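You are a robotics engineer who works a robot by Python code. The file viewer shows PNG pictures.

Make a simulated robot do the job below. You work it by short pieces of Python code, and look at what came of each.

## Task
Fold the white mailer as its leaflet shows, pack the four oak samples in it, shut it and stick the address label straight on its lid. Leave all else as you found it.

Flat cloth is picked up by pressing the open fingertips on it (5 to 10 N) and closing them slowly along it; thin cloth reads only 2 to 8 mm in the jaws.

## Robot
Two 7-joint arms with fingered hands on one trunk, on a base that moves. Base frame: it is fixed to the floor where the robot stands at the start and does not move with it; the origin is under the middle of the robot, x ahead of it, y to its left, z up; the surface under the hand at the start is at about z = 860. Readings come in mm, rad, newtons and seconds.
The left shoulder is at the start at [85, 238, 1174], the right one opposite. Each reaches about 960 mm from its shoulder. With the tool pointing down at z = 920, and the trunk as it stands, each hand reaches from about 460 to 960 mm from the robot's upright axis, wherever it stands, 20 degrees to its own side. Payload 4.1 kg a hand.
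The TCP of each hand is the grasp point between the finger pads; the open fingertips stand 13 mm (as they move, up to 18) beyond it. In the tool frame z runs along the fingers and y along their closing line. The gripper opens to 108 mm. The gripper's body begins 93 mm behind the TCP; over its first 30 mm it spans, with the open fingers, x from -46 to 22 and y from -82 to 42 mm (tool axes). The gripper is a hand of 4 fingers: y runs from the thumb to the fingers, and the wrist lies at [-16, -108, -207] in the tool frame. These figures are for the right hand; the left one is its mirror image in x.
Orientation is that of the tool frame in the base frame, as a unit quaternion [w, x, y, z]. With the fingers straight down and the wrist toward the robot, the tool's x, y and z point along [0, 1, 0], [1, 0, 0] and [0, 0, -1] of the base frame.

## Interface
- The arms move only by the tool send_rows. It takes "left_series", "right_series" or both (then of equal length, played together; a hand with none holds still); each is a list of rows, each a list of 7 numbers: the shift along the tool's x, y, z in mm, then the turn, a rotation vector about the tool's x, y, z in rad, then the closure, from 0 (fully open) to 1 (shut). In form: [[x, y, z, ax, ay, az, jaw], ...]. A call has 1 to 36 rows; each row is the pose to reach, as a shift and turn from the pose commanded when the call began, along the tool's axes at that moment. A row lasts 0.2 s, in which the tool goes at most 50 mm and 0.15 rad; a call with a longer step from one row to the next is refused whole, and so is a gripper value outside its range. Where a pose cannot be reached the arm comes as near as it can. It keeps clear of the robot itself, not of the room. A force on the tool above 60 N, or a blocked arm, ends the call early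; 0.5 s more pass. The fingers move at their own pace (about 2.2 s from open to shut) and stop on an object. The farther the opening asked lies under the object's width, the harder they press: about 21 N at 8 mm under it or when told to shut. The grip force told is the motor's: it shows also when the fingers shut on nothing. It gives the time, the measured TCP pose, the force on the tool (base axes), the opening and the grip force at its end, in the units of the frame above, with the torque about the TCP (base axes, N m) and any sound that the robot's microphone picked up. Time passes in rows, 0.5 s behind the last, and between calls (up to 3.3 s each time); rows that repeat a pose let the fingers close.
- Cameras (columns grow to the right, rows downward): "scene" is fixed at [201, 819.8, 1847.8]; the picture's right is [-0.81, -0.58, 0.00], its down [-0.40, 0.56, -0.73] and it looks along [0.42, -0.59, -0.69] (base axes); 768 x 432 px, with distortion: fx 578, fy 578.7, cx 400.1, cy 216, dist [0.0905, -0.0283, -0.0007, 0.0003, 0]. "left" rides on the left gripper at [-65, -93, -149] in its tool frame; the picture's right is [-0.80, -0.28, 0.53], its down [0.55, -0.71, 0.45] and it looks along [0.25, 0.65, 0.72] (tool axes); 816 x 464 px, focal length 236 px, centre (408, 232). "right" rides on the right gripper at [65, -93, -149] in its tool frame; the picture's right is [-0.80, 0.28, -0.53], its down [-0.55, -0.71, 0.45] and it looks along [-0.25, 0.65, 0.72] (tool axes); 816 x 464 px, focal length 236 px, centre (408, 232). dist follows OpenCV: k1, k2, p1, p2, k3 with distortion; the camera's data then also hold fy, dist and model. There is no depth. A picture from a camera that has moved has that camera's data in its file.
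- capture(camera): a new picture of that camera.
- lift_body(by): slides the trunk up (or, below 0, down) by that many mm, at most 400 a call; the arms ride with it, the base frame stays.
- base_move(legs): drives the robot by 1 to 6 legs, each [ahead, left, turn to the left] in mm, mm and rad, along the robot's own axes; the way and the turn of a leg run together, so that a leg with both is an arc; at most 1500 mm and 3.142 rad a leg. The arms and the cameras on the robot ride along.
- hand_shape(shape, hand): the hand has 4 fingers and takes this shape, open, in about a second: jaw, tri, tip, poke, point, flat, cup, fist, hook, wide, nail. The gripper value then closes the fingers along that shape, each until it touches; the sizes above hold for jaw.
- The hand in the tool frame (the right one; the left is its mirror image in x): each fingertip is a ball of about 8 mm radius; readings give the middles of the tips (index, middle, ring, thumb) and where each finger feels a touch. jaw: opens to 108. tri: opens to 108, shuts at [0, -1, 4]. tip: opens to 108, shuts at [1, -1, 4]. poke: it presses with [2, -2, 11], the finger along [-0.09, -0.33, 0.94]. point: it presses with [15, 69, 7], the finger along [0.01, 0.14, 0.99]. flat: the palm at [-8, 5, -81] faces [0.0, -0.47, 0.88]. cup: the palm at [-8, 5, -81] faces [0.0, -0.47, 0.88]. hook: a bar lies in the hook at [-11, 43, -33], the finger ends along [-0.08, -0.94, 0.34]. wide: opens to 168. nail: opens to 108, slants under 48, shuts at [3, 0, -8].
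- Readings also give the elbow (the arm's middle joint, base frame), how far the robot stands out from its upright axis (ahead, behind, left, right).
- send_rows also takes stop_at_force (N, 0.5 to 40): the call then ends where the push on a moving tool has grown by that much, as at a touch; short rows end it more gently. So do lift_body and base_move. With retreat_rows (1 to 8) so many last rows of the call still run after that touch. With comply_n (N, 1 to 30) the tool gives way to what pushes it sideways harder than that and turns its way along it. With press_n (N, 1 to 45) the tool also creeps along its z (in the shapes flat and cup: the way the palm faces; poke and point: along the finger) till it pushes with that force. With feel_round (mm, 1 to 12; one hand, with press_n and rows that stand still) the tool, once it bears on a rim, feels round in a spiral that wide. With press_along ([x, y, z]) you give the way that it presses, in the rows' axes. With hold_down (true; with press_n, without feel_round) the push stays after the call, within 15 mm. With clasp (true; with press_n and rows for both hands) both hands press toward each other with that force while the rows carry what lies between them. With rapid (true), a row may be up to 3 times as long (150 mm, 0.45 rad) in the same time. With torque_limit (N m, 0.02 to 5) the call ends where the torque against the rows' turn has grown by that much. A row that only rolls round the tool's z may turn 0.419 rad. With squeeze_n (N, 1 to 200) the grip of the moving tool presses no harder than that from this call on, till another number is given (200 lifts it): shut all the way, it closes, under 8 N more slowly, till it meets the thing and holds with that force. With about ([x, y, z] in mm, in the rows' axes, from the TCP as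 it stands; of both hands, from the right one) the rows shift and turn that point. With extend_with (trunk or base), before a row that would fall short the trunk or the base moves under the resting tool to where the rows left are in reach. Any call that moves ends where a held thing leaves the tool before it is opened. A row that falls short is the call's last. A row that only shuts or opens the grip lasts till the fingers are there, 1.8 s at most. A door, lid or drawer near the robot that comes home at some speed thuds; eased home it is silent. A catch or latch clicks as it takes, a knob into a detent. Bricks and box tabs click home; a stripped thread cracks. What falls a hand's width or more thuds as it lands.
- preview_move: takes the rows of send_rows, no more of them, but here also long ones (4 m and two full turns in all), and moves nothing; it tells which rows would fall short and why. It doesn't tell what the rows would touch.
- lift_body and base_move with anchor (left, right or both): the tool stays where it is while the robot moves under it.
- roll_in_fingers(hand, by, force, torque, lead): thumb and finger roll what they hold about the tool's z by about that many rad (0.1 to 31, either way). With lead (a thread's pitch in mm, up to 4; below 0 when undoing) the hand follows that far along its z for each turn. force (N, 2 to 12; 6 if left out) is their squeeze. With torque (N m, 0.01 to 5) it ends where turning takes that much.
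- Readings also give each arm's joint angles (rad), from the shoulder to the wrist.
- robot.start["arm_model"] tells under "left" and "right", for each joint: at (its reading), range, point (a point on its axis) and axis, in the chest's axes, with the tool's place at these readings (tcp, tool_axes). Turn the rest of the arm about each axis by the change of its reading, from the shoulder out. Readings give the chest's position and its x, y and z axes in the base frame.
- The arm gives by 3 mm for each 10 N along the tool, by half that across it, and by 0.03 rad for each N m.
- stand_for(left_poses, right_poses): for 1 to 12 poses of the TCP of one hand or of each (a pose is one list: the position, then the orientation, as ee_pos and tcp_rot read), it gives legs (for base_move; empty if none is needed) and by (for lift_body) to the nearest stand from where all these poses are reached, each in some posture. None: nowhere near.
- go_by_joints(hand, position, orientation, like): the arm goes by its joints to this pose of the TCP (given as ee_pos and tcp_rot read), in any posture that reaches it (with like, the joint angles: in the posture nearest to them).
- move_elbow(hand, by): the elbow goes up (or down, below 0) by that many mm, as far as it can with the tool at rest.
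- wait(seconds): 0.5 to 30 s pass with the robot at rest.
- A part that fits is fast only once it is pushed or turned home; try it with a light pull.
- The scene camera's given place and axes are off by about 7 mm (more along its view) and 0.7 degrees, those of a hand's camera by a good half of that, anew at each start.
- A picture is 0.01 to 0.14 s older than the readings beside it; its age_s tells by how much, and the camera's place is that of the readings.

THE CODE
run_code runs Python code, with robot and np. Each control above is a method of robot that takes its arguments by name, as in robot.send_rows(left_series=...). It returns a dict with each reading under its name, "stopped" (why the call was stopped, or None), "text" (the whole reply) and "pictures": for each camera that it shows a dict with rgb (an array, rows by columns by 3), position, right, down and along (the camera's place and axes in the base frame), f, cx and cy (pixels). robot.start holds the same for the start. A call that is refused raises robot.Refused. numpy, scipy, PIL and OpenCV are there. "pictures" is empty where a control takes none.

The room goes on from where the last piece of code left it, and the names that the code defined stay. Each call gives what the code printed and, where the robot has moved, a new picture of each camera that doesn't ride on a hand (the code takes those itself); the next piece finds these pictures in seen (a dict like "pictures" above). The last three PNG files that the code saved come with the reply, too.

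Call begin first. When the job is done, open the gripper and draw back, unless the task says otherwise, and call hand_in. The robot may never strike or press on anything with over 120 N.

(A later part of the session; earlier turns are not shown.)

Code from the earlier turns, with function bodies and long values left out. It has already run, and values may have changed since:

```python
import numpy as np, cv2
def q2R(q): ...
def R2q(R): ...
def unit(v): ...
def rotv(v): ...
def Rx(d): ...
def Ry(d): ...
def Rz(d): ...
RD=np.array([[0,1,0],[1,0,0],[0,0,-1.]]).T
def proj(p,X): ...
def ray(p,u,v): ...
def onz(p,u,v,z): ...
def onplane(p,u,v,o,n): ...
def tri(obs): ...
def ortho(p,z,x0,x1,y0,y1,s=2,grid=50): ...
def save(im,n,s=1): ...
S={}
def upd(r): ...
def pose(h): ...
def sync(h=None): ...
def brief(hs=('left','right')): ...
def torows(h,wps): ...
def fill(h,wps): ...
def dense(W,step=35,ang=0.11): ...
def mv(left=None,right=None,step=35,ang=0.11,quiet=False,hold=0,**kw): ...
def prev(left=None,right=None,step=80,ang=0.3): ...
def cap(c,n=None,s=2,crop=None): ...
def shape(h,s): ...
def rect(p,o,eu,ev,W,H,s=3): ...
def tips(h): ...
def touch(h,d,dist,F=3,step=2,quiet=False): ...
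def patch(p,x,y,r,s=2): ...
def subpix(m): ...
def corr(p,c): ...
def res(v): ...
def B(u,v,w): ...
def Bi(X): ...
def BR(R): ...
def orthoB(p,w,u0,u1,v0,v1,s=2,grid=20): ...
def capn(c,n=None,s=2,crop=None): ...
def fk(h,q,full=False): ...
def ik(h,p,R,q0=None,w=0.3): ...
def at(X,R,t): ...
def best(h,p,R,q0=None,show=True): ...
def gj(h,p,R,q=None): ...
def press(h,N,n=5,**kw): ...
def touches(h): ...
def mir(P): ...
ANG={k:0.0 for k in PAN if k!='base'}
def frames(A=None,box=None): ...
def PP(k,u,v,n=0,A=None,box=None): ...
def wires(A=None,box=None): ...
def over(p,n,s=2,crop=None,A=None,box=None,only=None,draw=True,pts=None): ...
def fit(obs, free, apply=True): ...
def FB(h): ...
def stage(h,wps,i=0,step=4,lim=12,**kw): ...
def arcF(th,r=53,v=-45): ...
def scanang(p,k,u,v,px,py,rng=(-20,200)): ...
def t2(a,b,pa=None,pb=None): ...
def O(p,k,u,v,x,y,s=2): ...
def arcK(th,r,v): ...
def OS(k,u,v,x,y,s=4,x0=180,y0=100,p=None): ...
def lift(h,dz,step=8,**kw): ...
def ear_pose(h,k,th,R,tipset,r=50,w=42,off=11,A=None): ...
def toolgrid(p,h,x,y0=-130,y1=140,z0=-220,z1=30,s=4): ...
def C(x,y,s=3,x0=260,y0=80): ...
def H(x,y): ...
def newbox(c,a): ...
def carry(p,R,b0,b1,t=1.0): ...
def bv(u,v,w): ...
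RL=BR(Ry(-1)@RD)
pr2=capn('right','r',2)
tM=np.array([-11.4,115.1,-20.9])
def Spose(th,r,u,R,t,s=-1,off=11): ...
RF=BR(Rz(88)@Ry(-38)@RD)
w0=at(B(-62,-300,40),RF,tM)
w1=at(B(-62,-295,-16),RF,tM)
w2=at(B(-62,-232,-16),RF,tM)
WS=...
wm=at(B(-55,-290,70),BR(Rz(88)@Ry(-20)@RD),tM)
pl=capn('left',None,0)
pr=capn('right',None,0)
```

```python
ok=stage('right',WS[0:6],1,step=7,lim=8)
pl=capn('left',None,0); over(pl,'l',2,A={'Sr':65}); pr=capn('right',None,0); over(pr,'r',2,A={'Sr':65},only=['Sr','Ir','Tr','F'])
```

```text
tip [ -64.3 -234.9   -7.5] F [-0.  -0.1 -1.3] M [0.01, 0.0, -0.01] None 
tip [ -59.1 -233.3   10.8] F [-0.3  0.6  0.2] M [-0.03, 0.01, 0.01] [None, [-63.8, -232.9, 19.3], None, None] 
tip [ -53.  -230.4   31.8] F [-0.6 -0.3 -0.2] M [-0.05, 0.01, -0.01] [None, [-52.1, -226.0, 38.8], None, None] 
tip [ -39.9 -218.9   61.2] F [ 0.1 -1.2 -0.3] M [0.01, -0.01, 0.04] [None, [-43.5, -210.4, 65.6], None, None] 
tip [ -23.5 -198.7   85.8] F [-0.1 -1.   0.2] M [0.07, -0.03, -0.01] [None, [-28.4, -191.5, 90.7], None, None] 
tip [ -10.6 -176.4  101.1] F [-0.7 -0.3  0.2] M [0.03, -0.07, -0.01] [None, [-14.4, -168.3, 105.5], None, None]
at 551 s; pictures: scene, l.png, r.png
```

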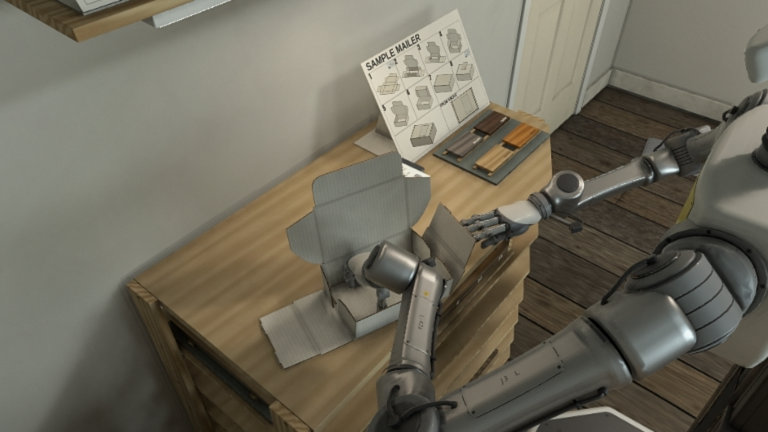

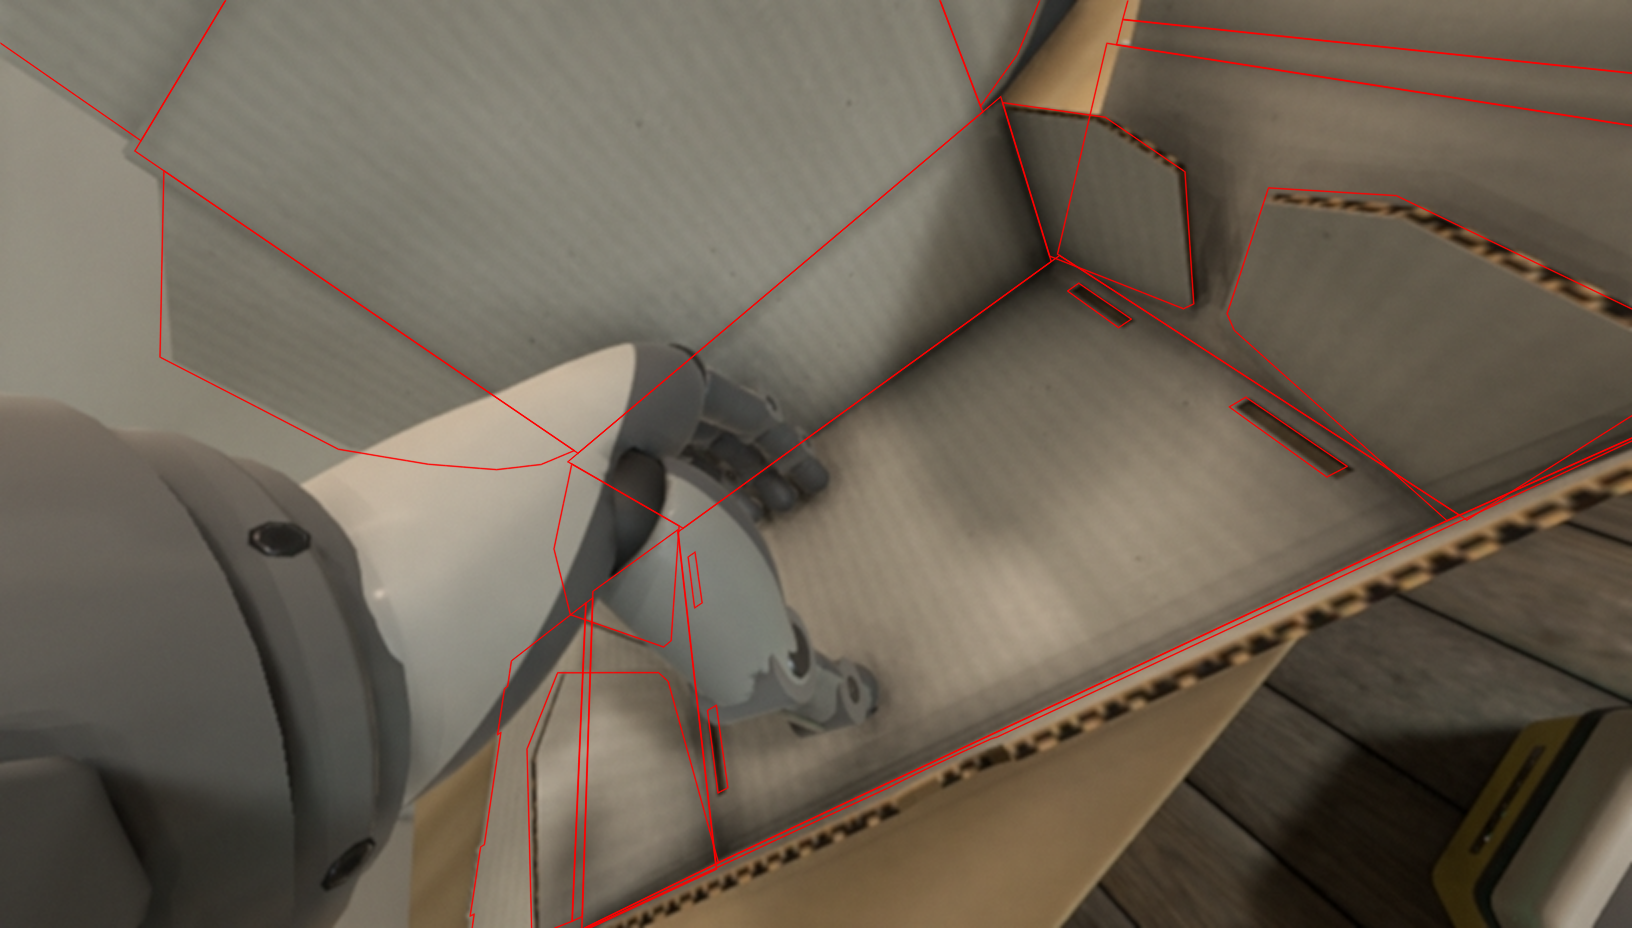

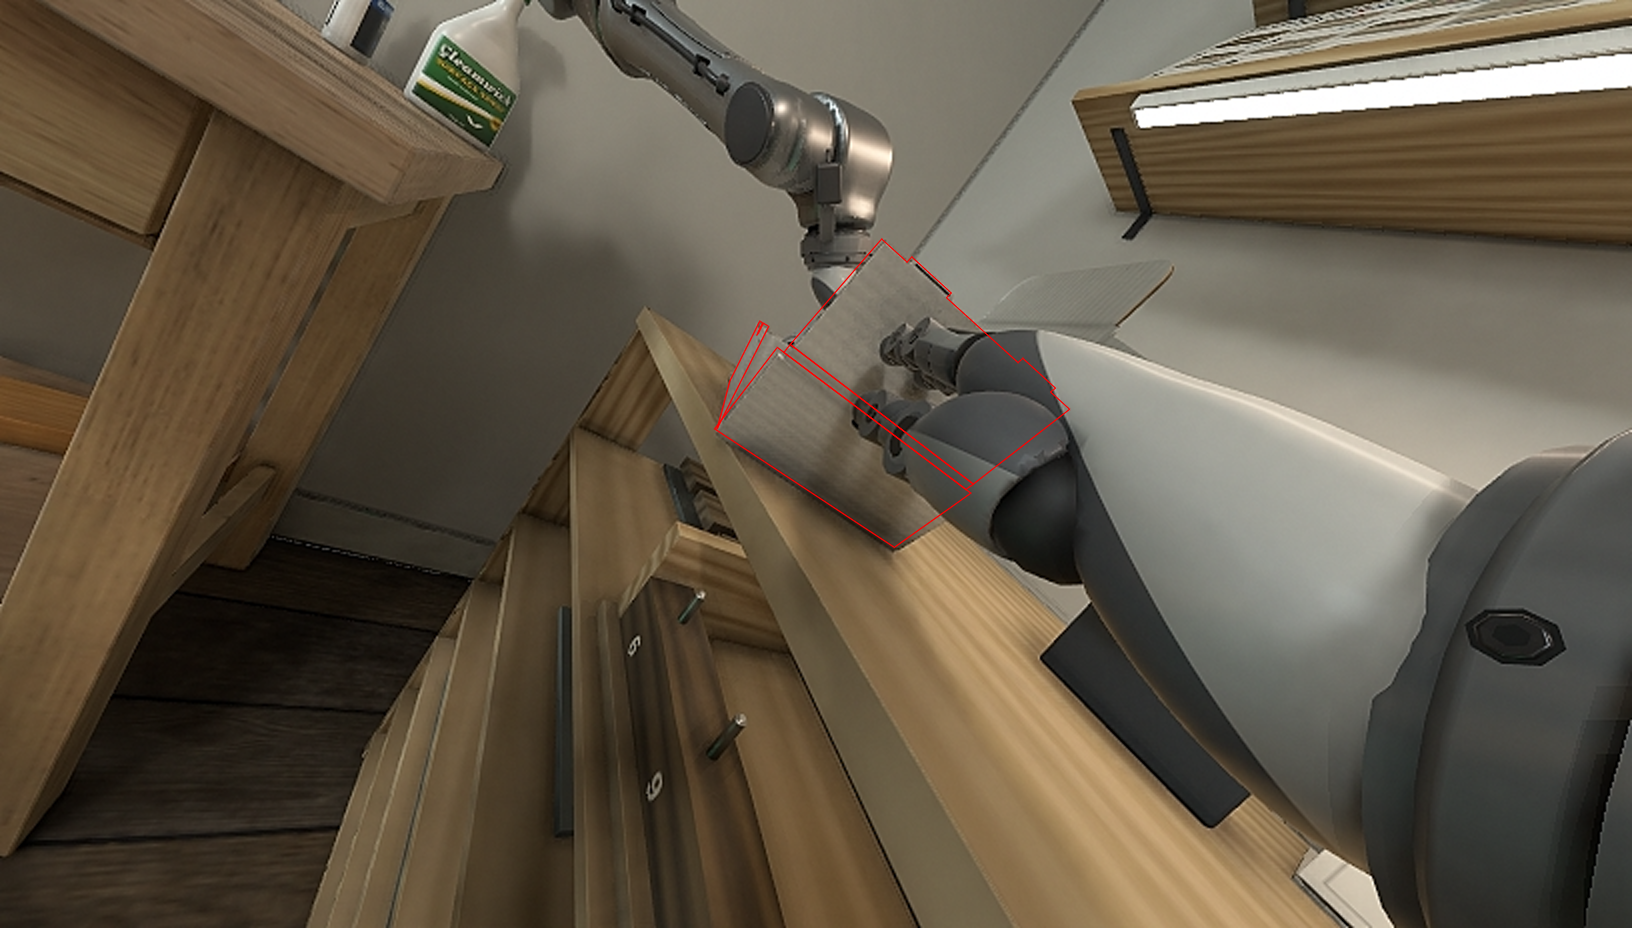

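```python
def Ipose(ph,r,u,R,t,s=-1,off=12):
    a=np.radians(ph)
    sh=3+r*np.sin(a)-off*np.cos(a); w=74+r*np.cos(a)+off*np.sin(a)
    return at(B(u,s*(116-sh),w),R,t)
def RS(pitch,s=-1,yaw=88): return BR(Rz(-s*yaw)@Ry(pitch)@RD)
WI=[WS[6]]+[Ipose(ph,r_,0,RS(pt),tM) for ph,r_,pt in [(0,46,-38),(15,50,-35),(30,52,-30),(45,53,-25),(60,54,-18),(75,54,-12),(90,54,-5)]]
for p,R in WI: print([np.round(Bi(p+R@np.array(t))) for t in [tM,(14,53,-30),(65,-93,-149),(-16,-108,-207)]])
prev(right=WI)
ok=stage('right',WI[:5],1,step=6,lim=8)
pl=capn('left',None,0); over(pl,'l',2,A={'Sr':90,'Tr':22,'Ir':22}); pr=capn('right',None,0); over(pr,'r',2,A={'Sr':90,'Tr':22,'Ir':22},only=['Sr','Ir','Tr','F'])
```

```text
[array([  -5., -146.,  111.]), array([ -32., -200.,   80.]), array([ -90., -386.,   84.]), array([ -11., -437.,  120.])]
[array([   0., -125.,  120.]), array([ -27., -179.,   89.]), array([ -85., -365.,   93.]), array([  -6., -415.,  129.])]
[array([  -0., -112.,  125.]), array([ -27., -167.,   97.]), array([ -85., -353.,  111.]), array([  -6., -401.,  150.])]
[array([  0., -97., 125.]), array([ -27., -155.,  102.]), array([ -85., -339.,  132.]), array([  -5., -384.,  175.])]
[array([ -0., -84., 120.]), array([ -27., -143.,  102.]), array([ -85., -324.,  148.]), array([  -5., -365.,  194.])]
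[array([  0., -72., 111.]), array([ -28., -133.,  101.]), array([ -85., -307.,  169.]), array([  -5., -342.,  219.])]
[array([  0., -64., 100.]), array([ -28., -126.,   96.]), array([ -84., -291.,  182.]), array([  -4., -321.,  235.])]
[array([  0., -59.,  86.]), array([ -28., -121.,   90.]), array([ -84., -275.,  195.]), array([  -4., -297.,  252.])]
every row is in reach
right fingertips at the last pose, as now bent (base frame): [[631.0, 122.0, 951.0], [658.0, 121.0, 945.0], [674.0, 102.0, 950.0], [606.0, 78.0, 949.0]]
tip [  -4.9 -146.6  107.3] F [-0.7 -1.2 -0.3] M [0.05, -0.04, 0.01] [None, [-8.7, -139.6, 112.9], None, None] 
tip [   1.7 -125.1  118.1] F [-0.9 -0.9  0.2] M [0.11, -0.06, -0.02] [None, [-1.1, -118.2, 122.7], None, None] 
tip [   1.5 -112.2  123.9] F [-0.9 -0.6 -0.4] M [0.06, -0.03, -0.02] [None, [0.6, -104.8, 124.1], None, None] 
tip [  0.5 -98.6 124.2] F [-1.  -2.5 -0.1] M [0.11, -0.04, 0.01] [None, [0.2, -93.1, 121.4], None, None] 
tip [  1.9 -82.2 122.9] F [ 0.5 -2.4  0.8] M [0.17, -0.12, -0.05] [None, [1.8, -77.8, 118.5], None, None]
at 558 s; pictures: scene, l.png, r.png
```

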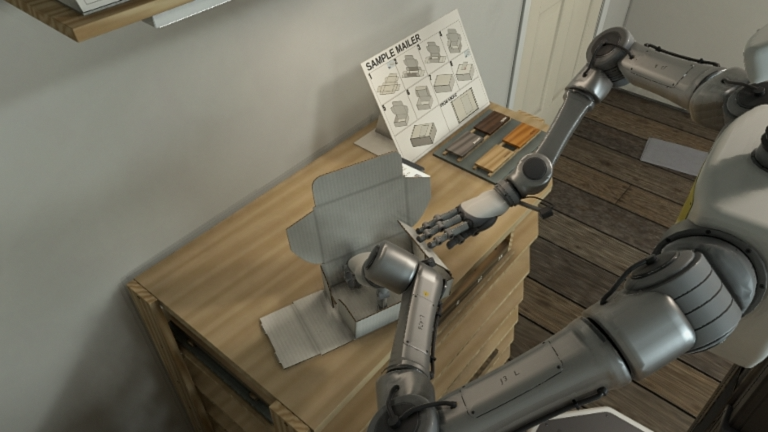

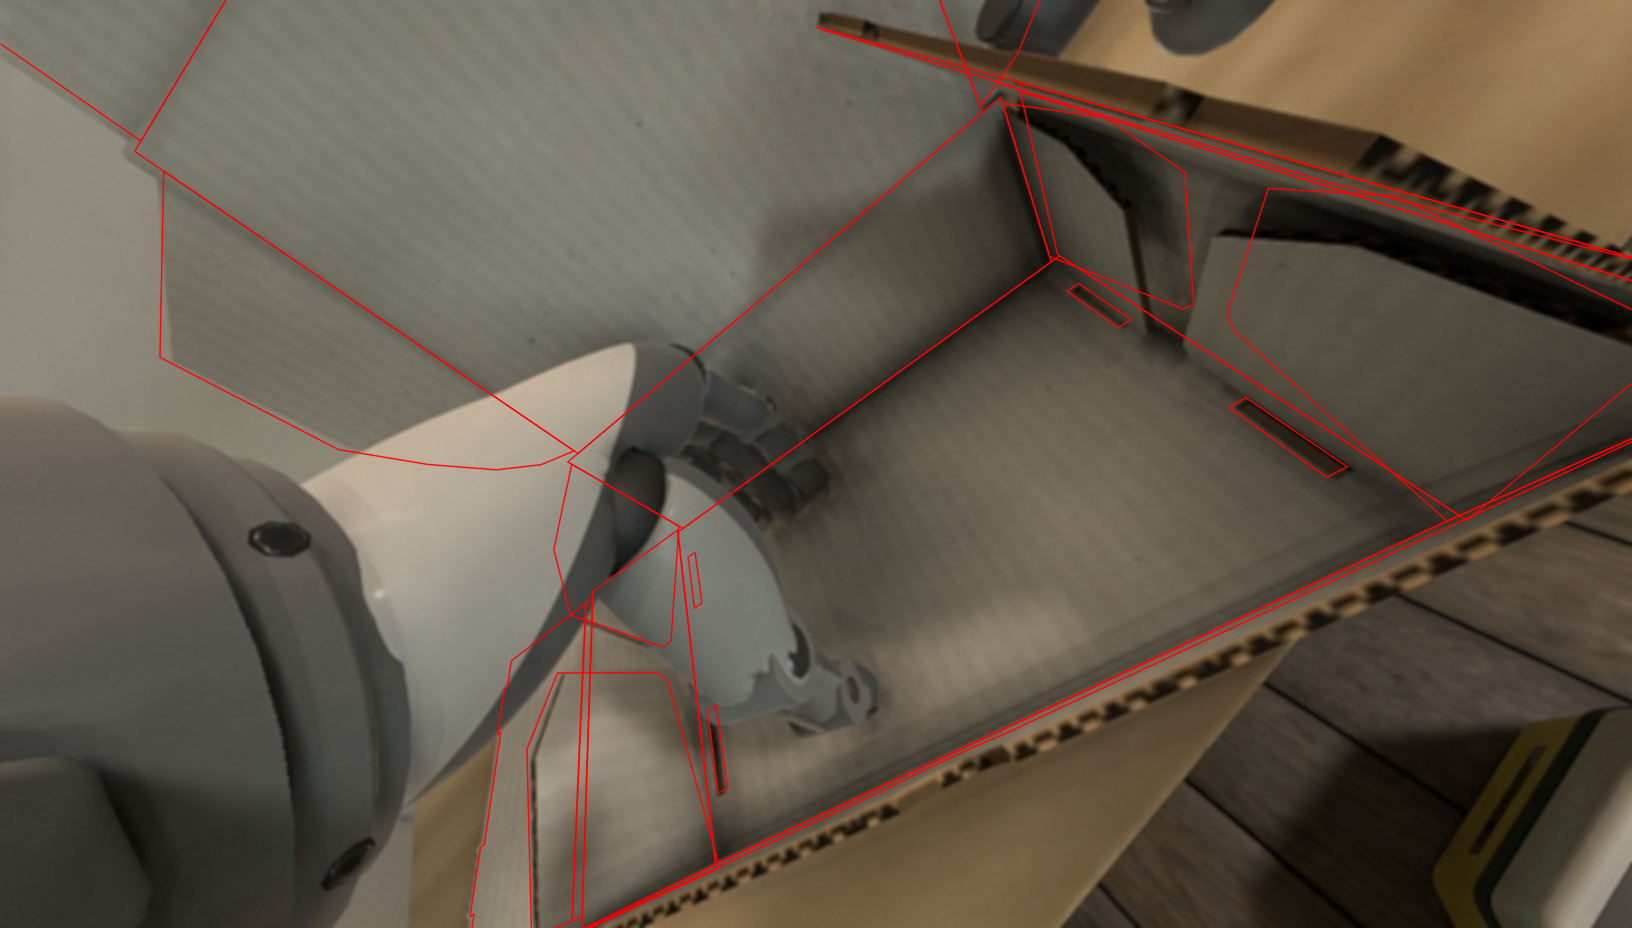

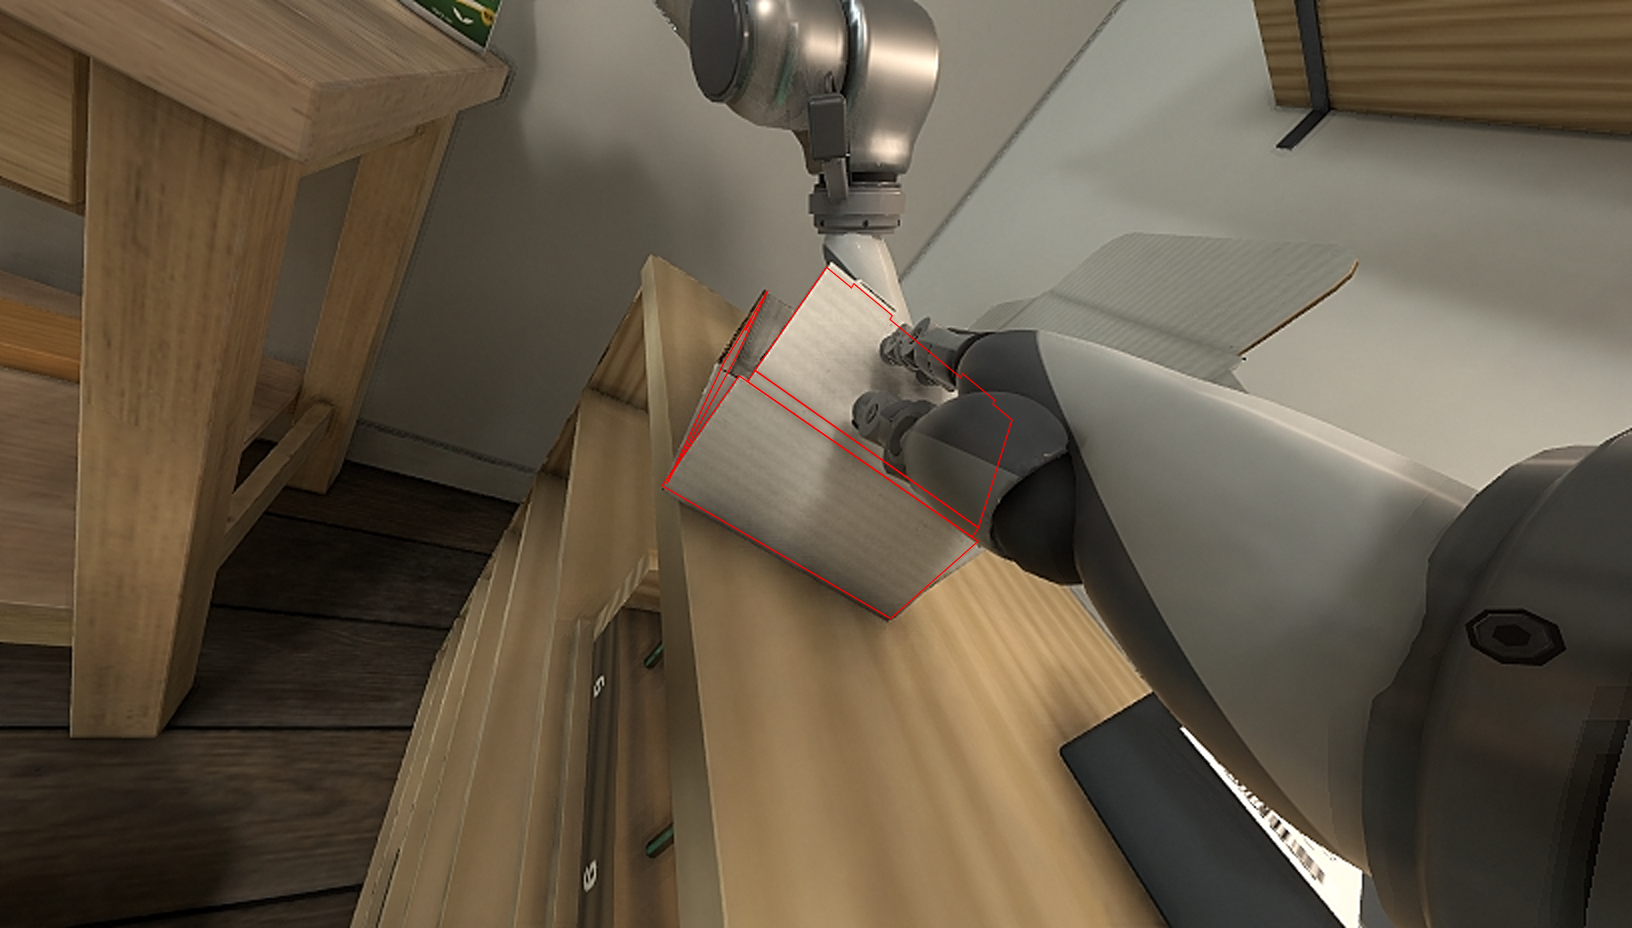

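```python
ANG.update({'Sr':90,'EFr':90,'EKr':90})
WI2=WI[5:]+[Ipose(ph,r_,0,RS(pt),tM) for ph,r_,pt in [(105,54,3),(120,53,12)]]
for p,R in WI2: print([np.round(Bi(p+R@np.array(t))) for t in [tM,(14,53,-30),(65,-93,-149),(-16,-108,-207)]])
prev(right=WI2)
ok=stage('right',WI2,1,step=5,lim=8)
A={'Tr':60,'Ir':60}
pl=capn('left',None,0); over(pl,'l',2,A=A); pr=capn('right',None,0); over(pr,'r',2,A=A,only=['Sr','Ir','Tr','F'])
```

```text
[array([  0., -72., 111.]), array([ -28., -133.,  101.]), array([ -85., -307.,  169.]), array([  -5., -342.,  219.])]
[array([  0., -64., 100.]), array([ -28., -126.,   96.]), array([ -84., -291.,  182.]), array([  -4., -321.,  235.])]
[array([  0., -59.,  86.]), array([ -28., -121.,   90.]), array([ -84., -275.,  195.]), array([  -4., -297.,  252.])]
[array([  0., -58.,  72.]), array([ -28., -118.,   84.]), array([ -83., -256.,  210.]), array([  -3., -271.,  269.])]
[array([  0., -61.,  58.]), array([ -27., -119.,   80.]), array([ -83., -235.,  226.]), array([  -2., -241.,  286.])]
every row is in reach
right fingertips at the last pose, as now bent (base frame): [[631.0, 122.0, 925.0], [658.0, 121.0, 919.0], [674.0, 102.0, 924.0], [607.0, 80.0, 939.0]]
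tip [  2.2 -73.  111.6] F [-0.5 -2.2  0.3] M [0.22, -0.13, -0.09] [None, [1.1, -68.3, 106.6], None, None] 
tip [  1.5 -64.1 100.6] F [ 0.8 -0.4  1.7] M [0.2, -0.09, -0.04] [None, [2.3, -62.4, 94.1], None, None] 
tip [  0.9 -60.2  86.6] F [ 0.3 -0.6  1. ] M [0.2, -0.12, -0.01] [None, [1.9, -59.1, 80.3], None, None] 
tip [  1.9 -57.3  73. ] F [ 0.1 -0.7  3.6] M [0.26, -0.16, 0.02] [None, [2.3, -58.6, 67.1], None, None] 
tip [  1.  -59.5  61.9] F [ 0.6 -1.4  6.9] M [0.58, -0.17, 0.06] [None, [0.2, -61.4, 57.0], None, [-27.1, -116.0, 73.5]]
at 563 s; pictures: scene, l.png, r.png
```

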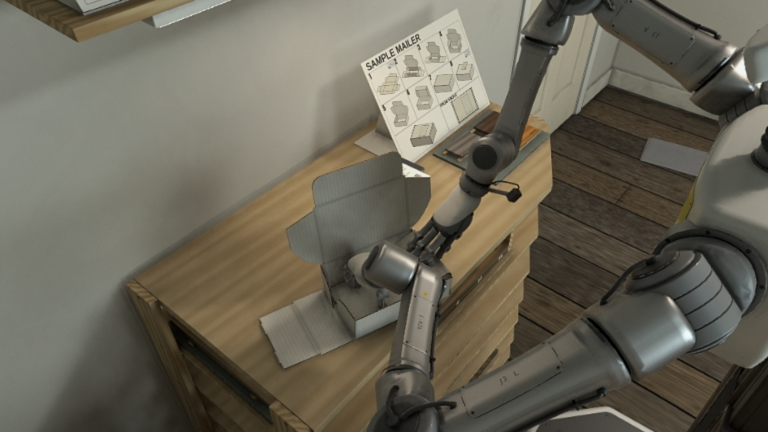

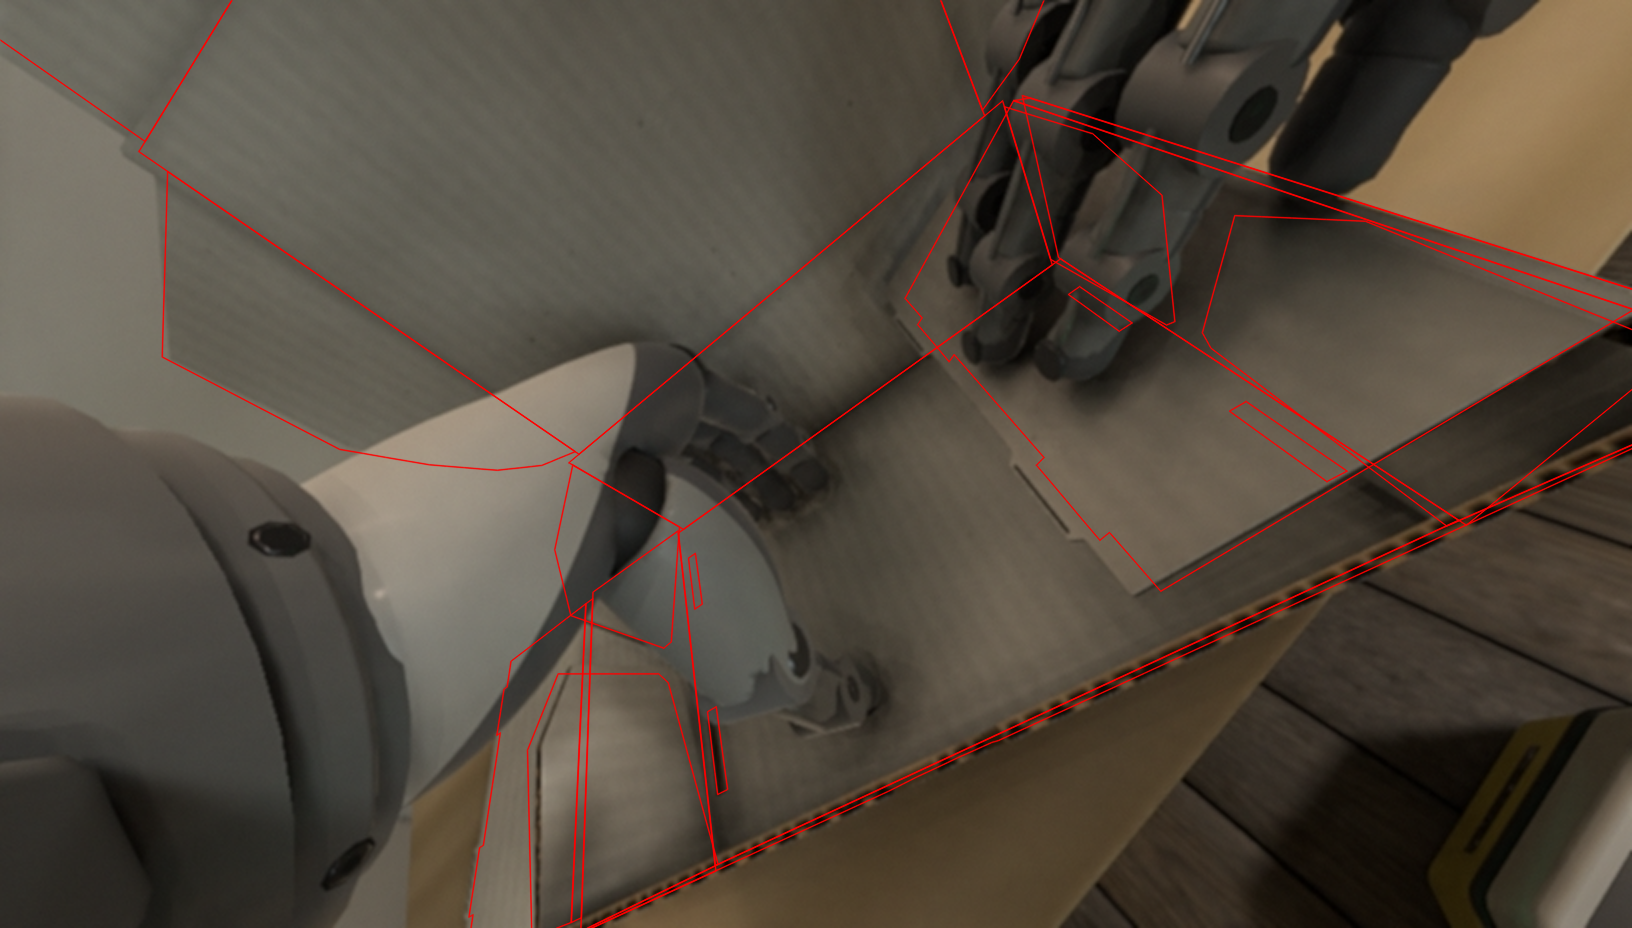

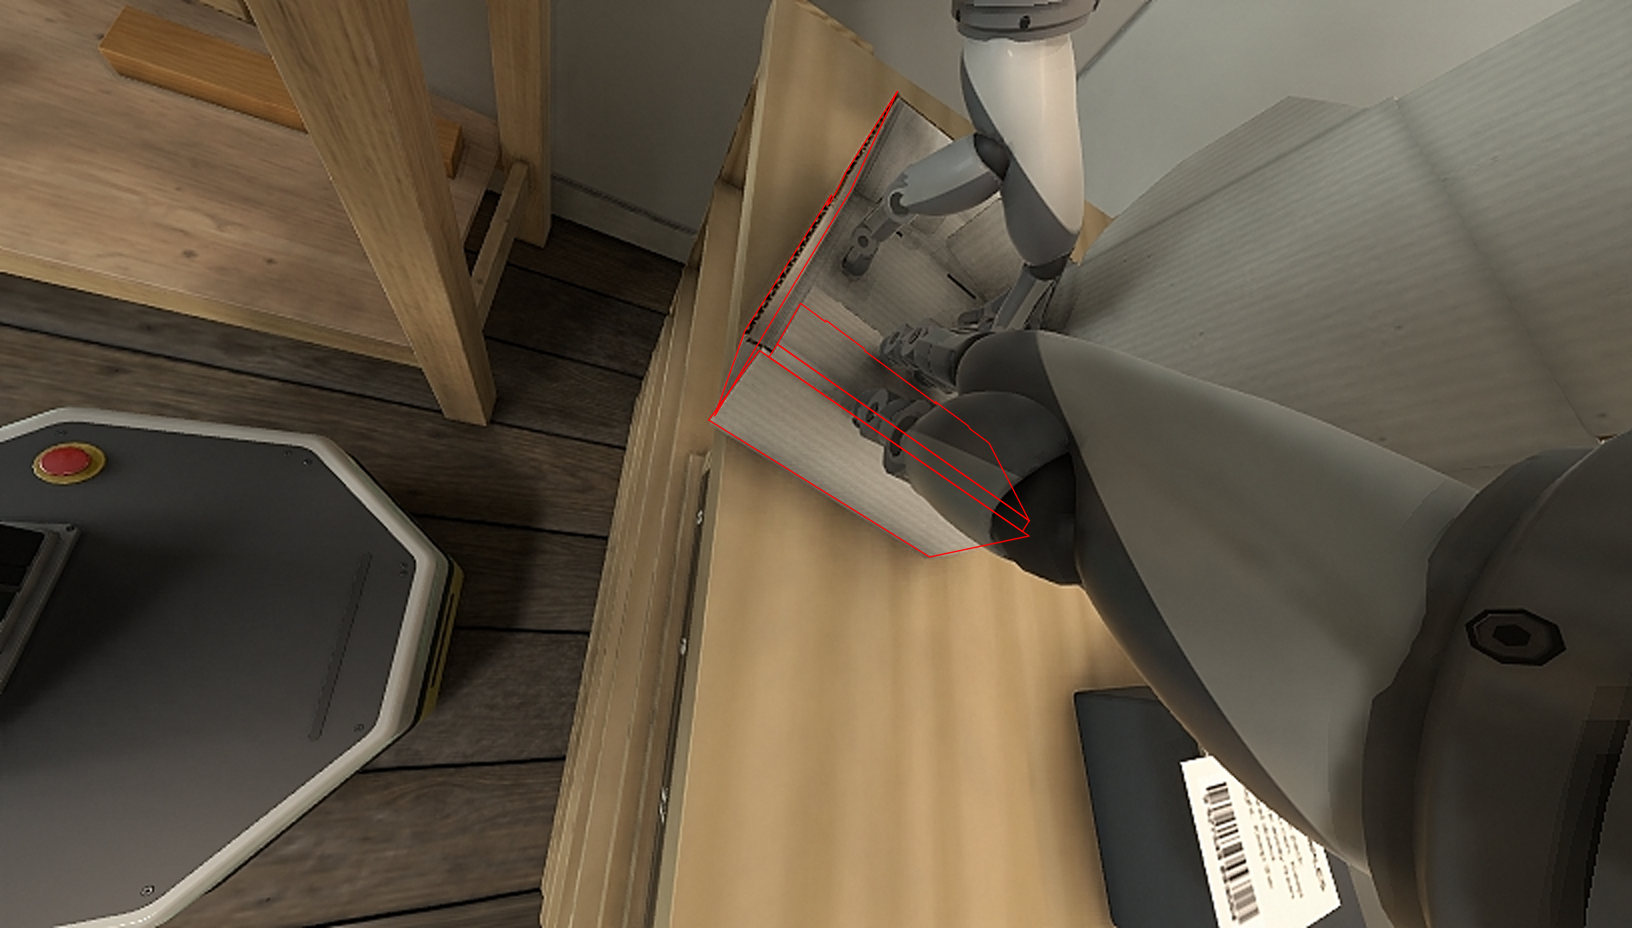

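```python
back=[WI2[3],WI2[2],WI2[1],WI2[0],WI[4],WI[3]]
back=[(p+[0,0,3],R) for p,R in back]
wout=at(B(0,-190,135),RS(-35),tM); wout2=at(B(0,-235,150),RS(-35),tM)
r=mv(right=back+[at(B(0,-130,132),RS(-32),tM),wout,wout2],step=10)
pl=capn('left',None,0); over(pl,'l',2,A={'Sr':60,'Tr':30,'Ir':30}); pr=capn('right',None,0); over(pr,'r',2,A={'Sr':60,'Tr':30,'Ir':30},only=['Sr','Ir','Tr','F'])
```

```text
right p [ 534.1 -105.3  926.2] F [0.4, 0.3, -0.2] M [0.0, 0.02, 0.0] w 0.0 g 0.0 cmd-err [-0.7 -0.6  0.7] 0.007
  | left_touch: [[-12.4, 47.3, 11.7], [11.5, 44.0, 11.5], -, [2.6, -51.6, 10.3]] / right joints allow a turn about the tool's z of: [2.094, -4.538]
at 569 s; pictures: scene, l.png, r.png
```

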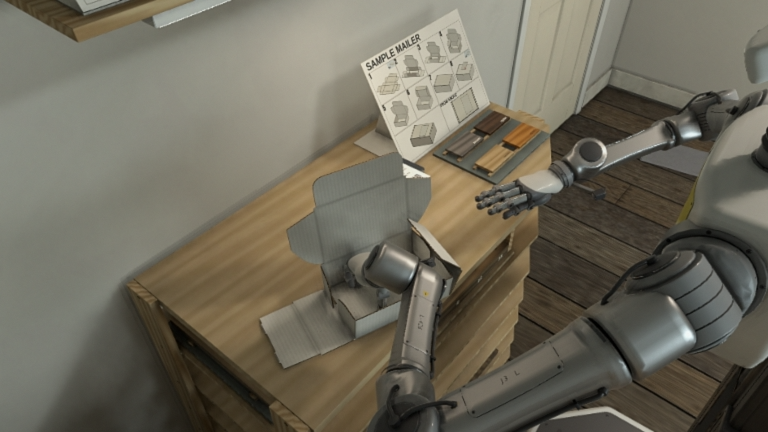

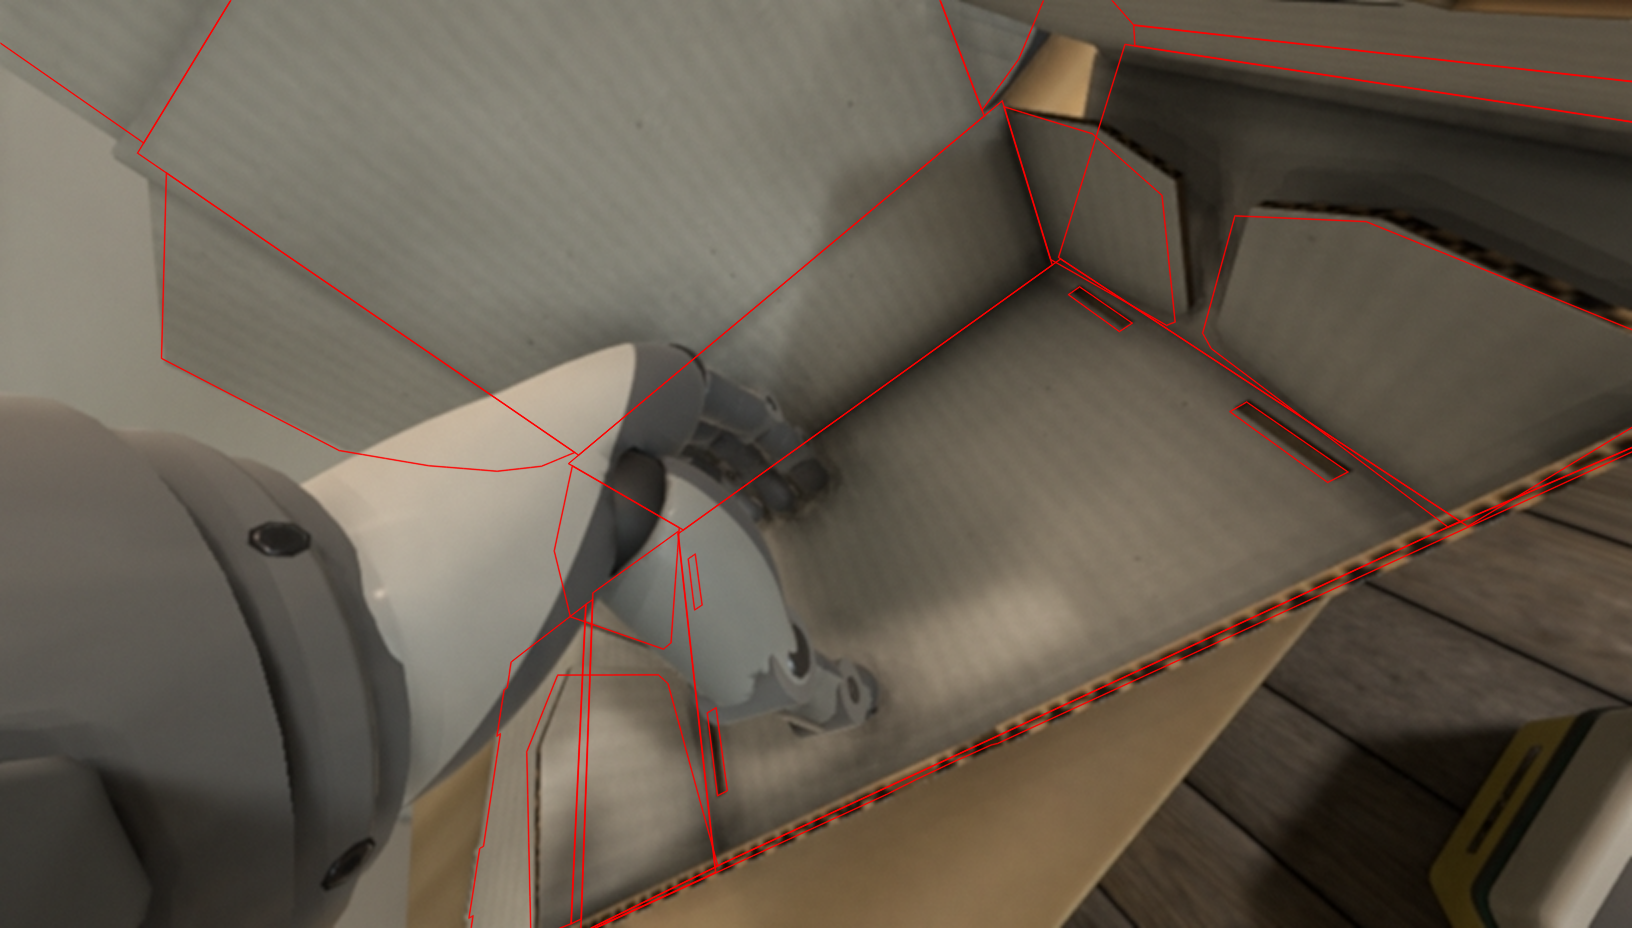

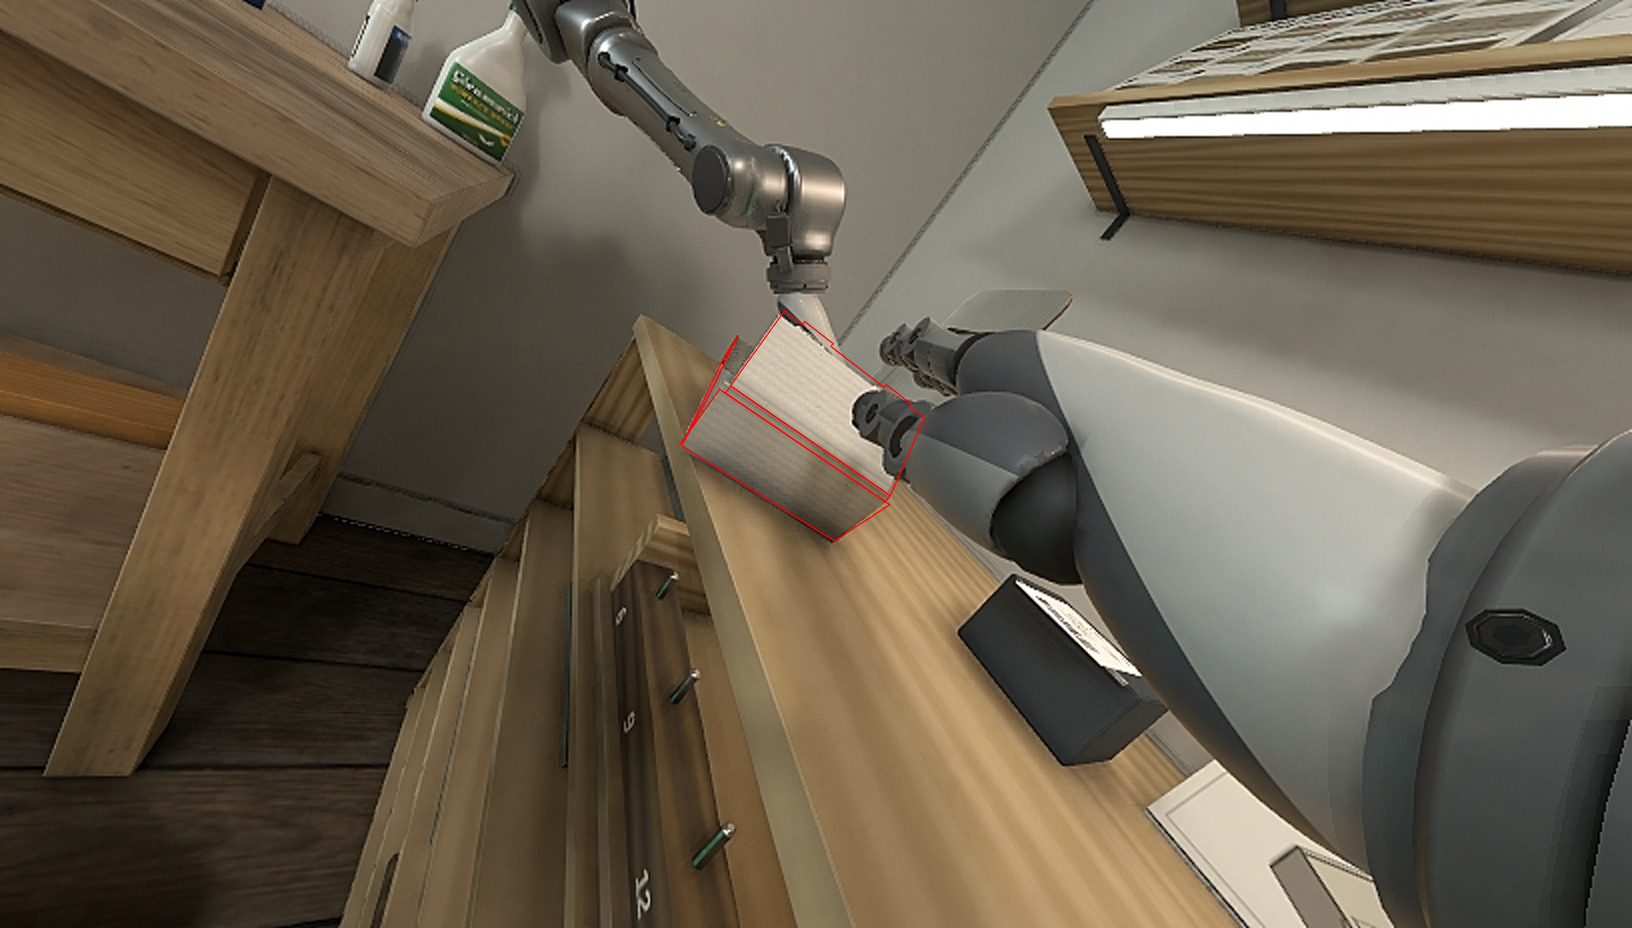

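```python
shape('right','jaw')
def Jpose(fs,fw,p,D,s=-1,u=-8):
    j=float(np.clip((122.5-D)/105.5,0,1))
    R=BR(Rz(-s*90)@Ry(-p)@RD)
    t=np.array([0,61.5-53.5*j,4.0])
    P,R=at(B(u,s*(116-fs),fw),R,t); return (P,R,j)
JP=[(-60,145,40,91),(-14,123,40,91),(12,124,40,91),(31,120,40,91),(42,111,38,87),(52,100,33,83),(57,86,26,79),(58,72,18,74),(55,58,10,67),(49,45,2,60),(40,35,0,51),(29,28,0,40),(21,26,0,32)]
WJ=[Jpose(*a) for a in JP]
prev(right=WJ)
r=mv(right=[WJ[0]],step=20,hold=3)
def st2(h,wps,step=5,lim=10,**kw):
    for w in wps:
        r=mv(**{h:[(w[0],w[1],w[2])]},step=step,quiet=True,hold=2,**kw)
        T=Bi(tips(h)); print('mid',np.round(T[1],1),'th',np.round(T[3],1),'F',FB(h),'w',S[h+'_width'],'g',S[h+'_grip_force'],touches(h),r['stopped'] or '',[l for l in r['text'].split('\n') if 'sound' in l or 'click' in l or 'heard' in l])
        if r['stopped'] or np.linalg.norm(S[h+'_force'])>lim: return False
    return True
ok=st2('right',WJ[1:9],step=7)
A={'Tr':60,'Ir':60}
pl=capn('left',None,0); over(pl,'l',2,A=A); pr=capn('right',None,0); over(pr,'r',2,A=A,only=['Sr','Ir','Tr','F'])
```

```text
right jaw [[8.8, 64.6, 2.9], [-10.4, 66.9, 4.1], [-27.1, 65.8, -0.8], [-7.0, -57.4, 2.4]] None
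every row is in reach
right fingertips at the last pose, as now bent (base frame): [[646.0, 140.0, 888.0], [664.0, 134.0, 886.0], [681.0, 126.0, 891.0], [609.0, 23.0, 888.0]]
right p [583.5 -15.3 979.2] F [-0.3, -0.8, -0.5] M [-0.01, 0.0, -0.03] w 79.6 g 0.1 cmd-err [-0.5  0.4 -0.4] 0.001
  | left_touch: [[-12.6, 46.9, 11.9], [12.4, 43.6, 12.6], -, [2.3, -51.5, 11.3]] / right joints allow a turn about the tool's z of: [2.269, -4.712]
mid [   2.  -129.   121.2] th [  -3.1 -199.7   63.6] F [ 0.2 -0.7 -0.4] w 76.6 g 0.0 None  []
mid [   3.3 -103.3  123.8] th [  -1.7 -174.    66.2] F [-0.5  0.1 -0.3] w 76.6 g 0.0 None  []
mid [  1.1 -84.4 120.2] th [  -3.9 -155.1   62.6] F [0.1 0.  0.3] w 76.6 g 0.0 None  []
mid [  2.8 -75.4 111. ] th [  -1.3 -145.3   58.5] F [-0.3 -0.1 -0.6] w 71.4 g 0.0 [None, [6.0, -70.0, 104.3], None, None]  []
mid [  0.8 -66.   98.7] th [  -4.1 -137.5   53.5] F [-0.1 -0.8  0.6] w 68.1 g 0.1 [None, [-1.2, -62.1, 91.0], None, None]  []
mid [  2.9 -60.2  85.7] th [  -3.4 -132.3   52.4] F [-0.6 -0.8  0.6] w 63.1 g 0.0 [None, [1.4, -57.2, 77.2], None, None]  []
mid [  1.4 -60.4  72.3] th [  -3.3 -131.1   50.8] F [-1.1  0.4  1.5] w 58.2 g 0.1 [None, [2.8, -58.8, 64.6], None, None]  []
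mid [  1.5 -63.5  59.3] th [  -4.8 -126.2   49.1] F [-0.2 -0.1  2.1] w 46.2 g 1.6 [[-16.1, -67.8, 52.0], [-0.7, -63.8, 50.2], None, [-4.8, -120.2, 48.5]]  []
at 584 s; pictures: scene, l.png, r.png
```

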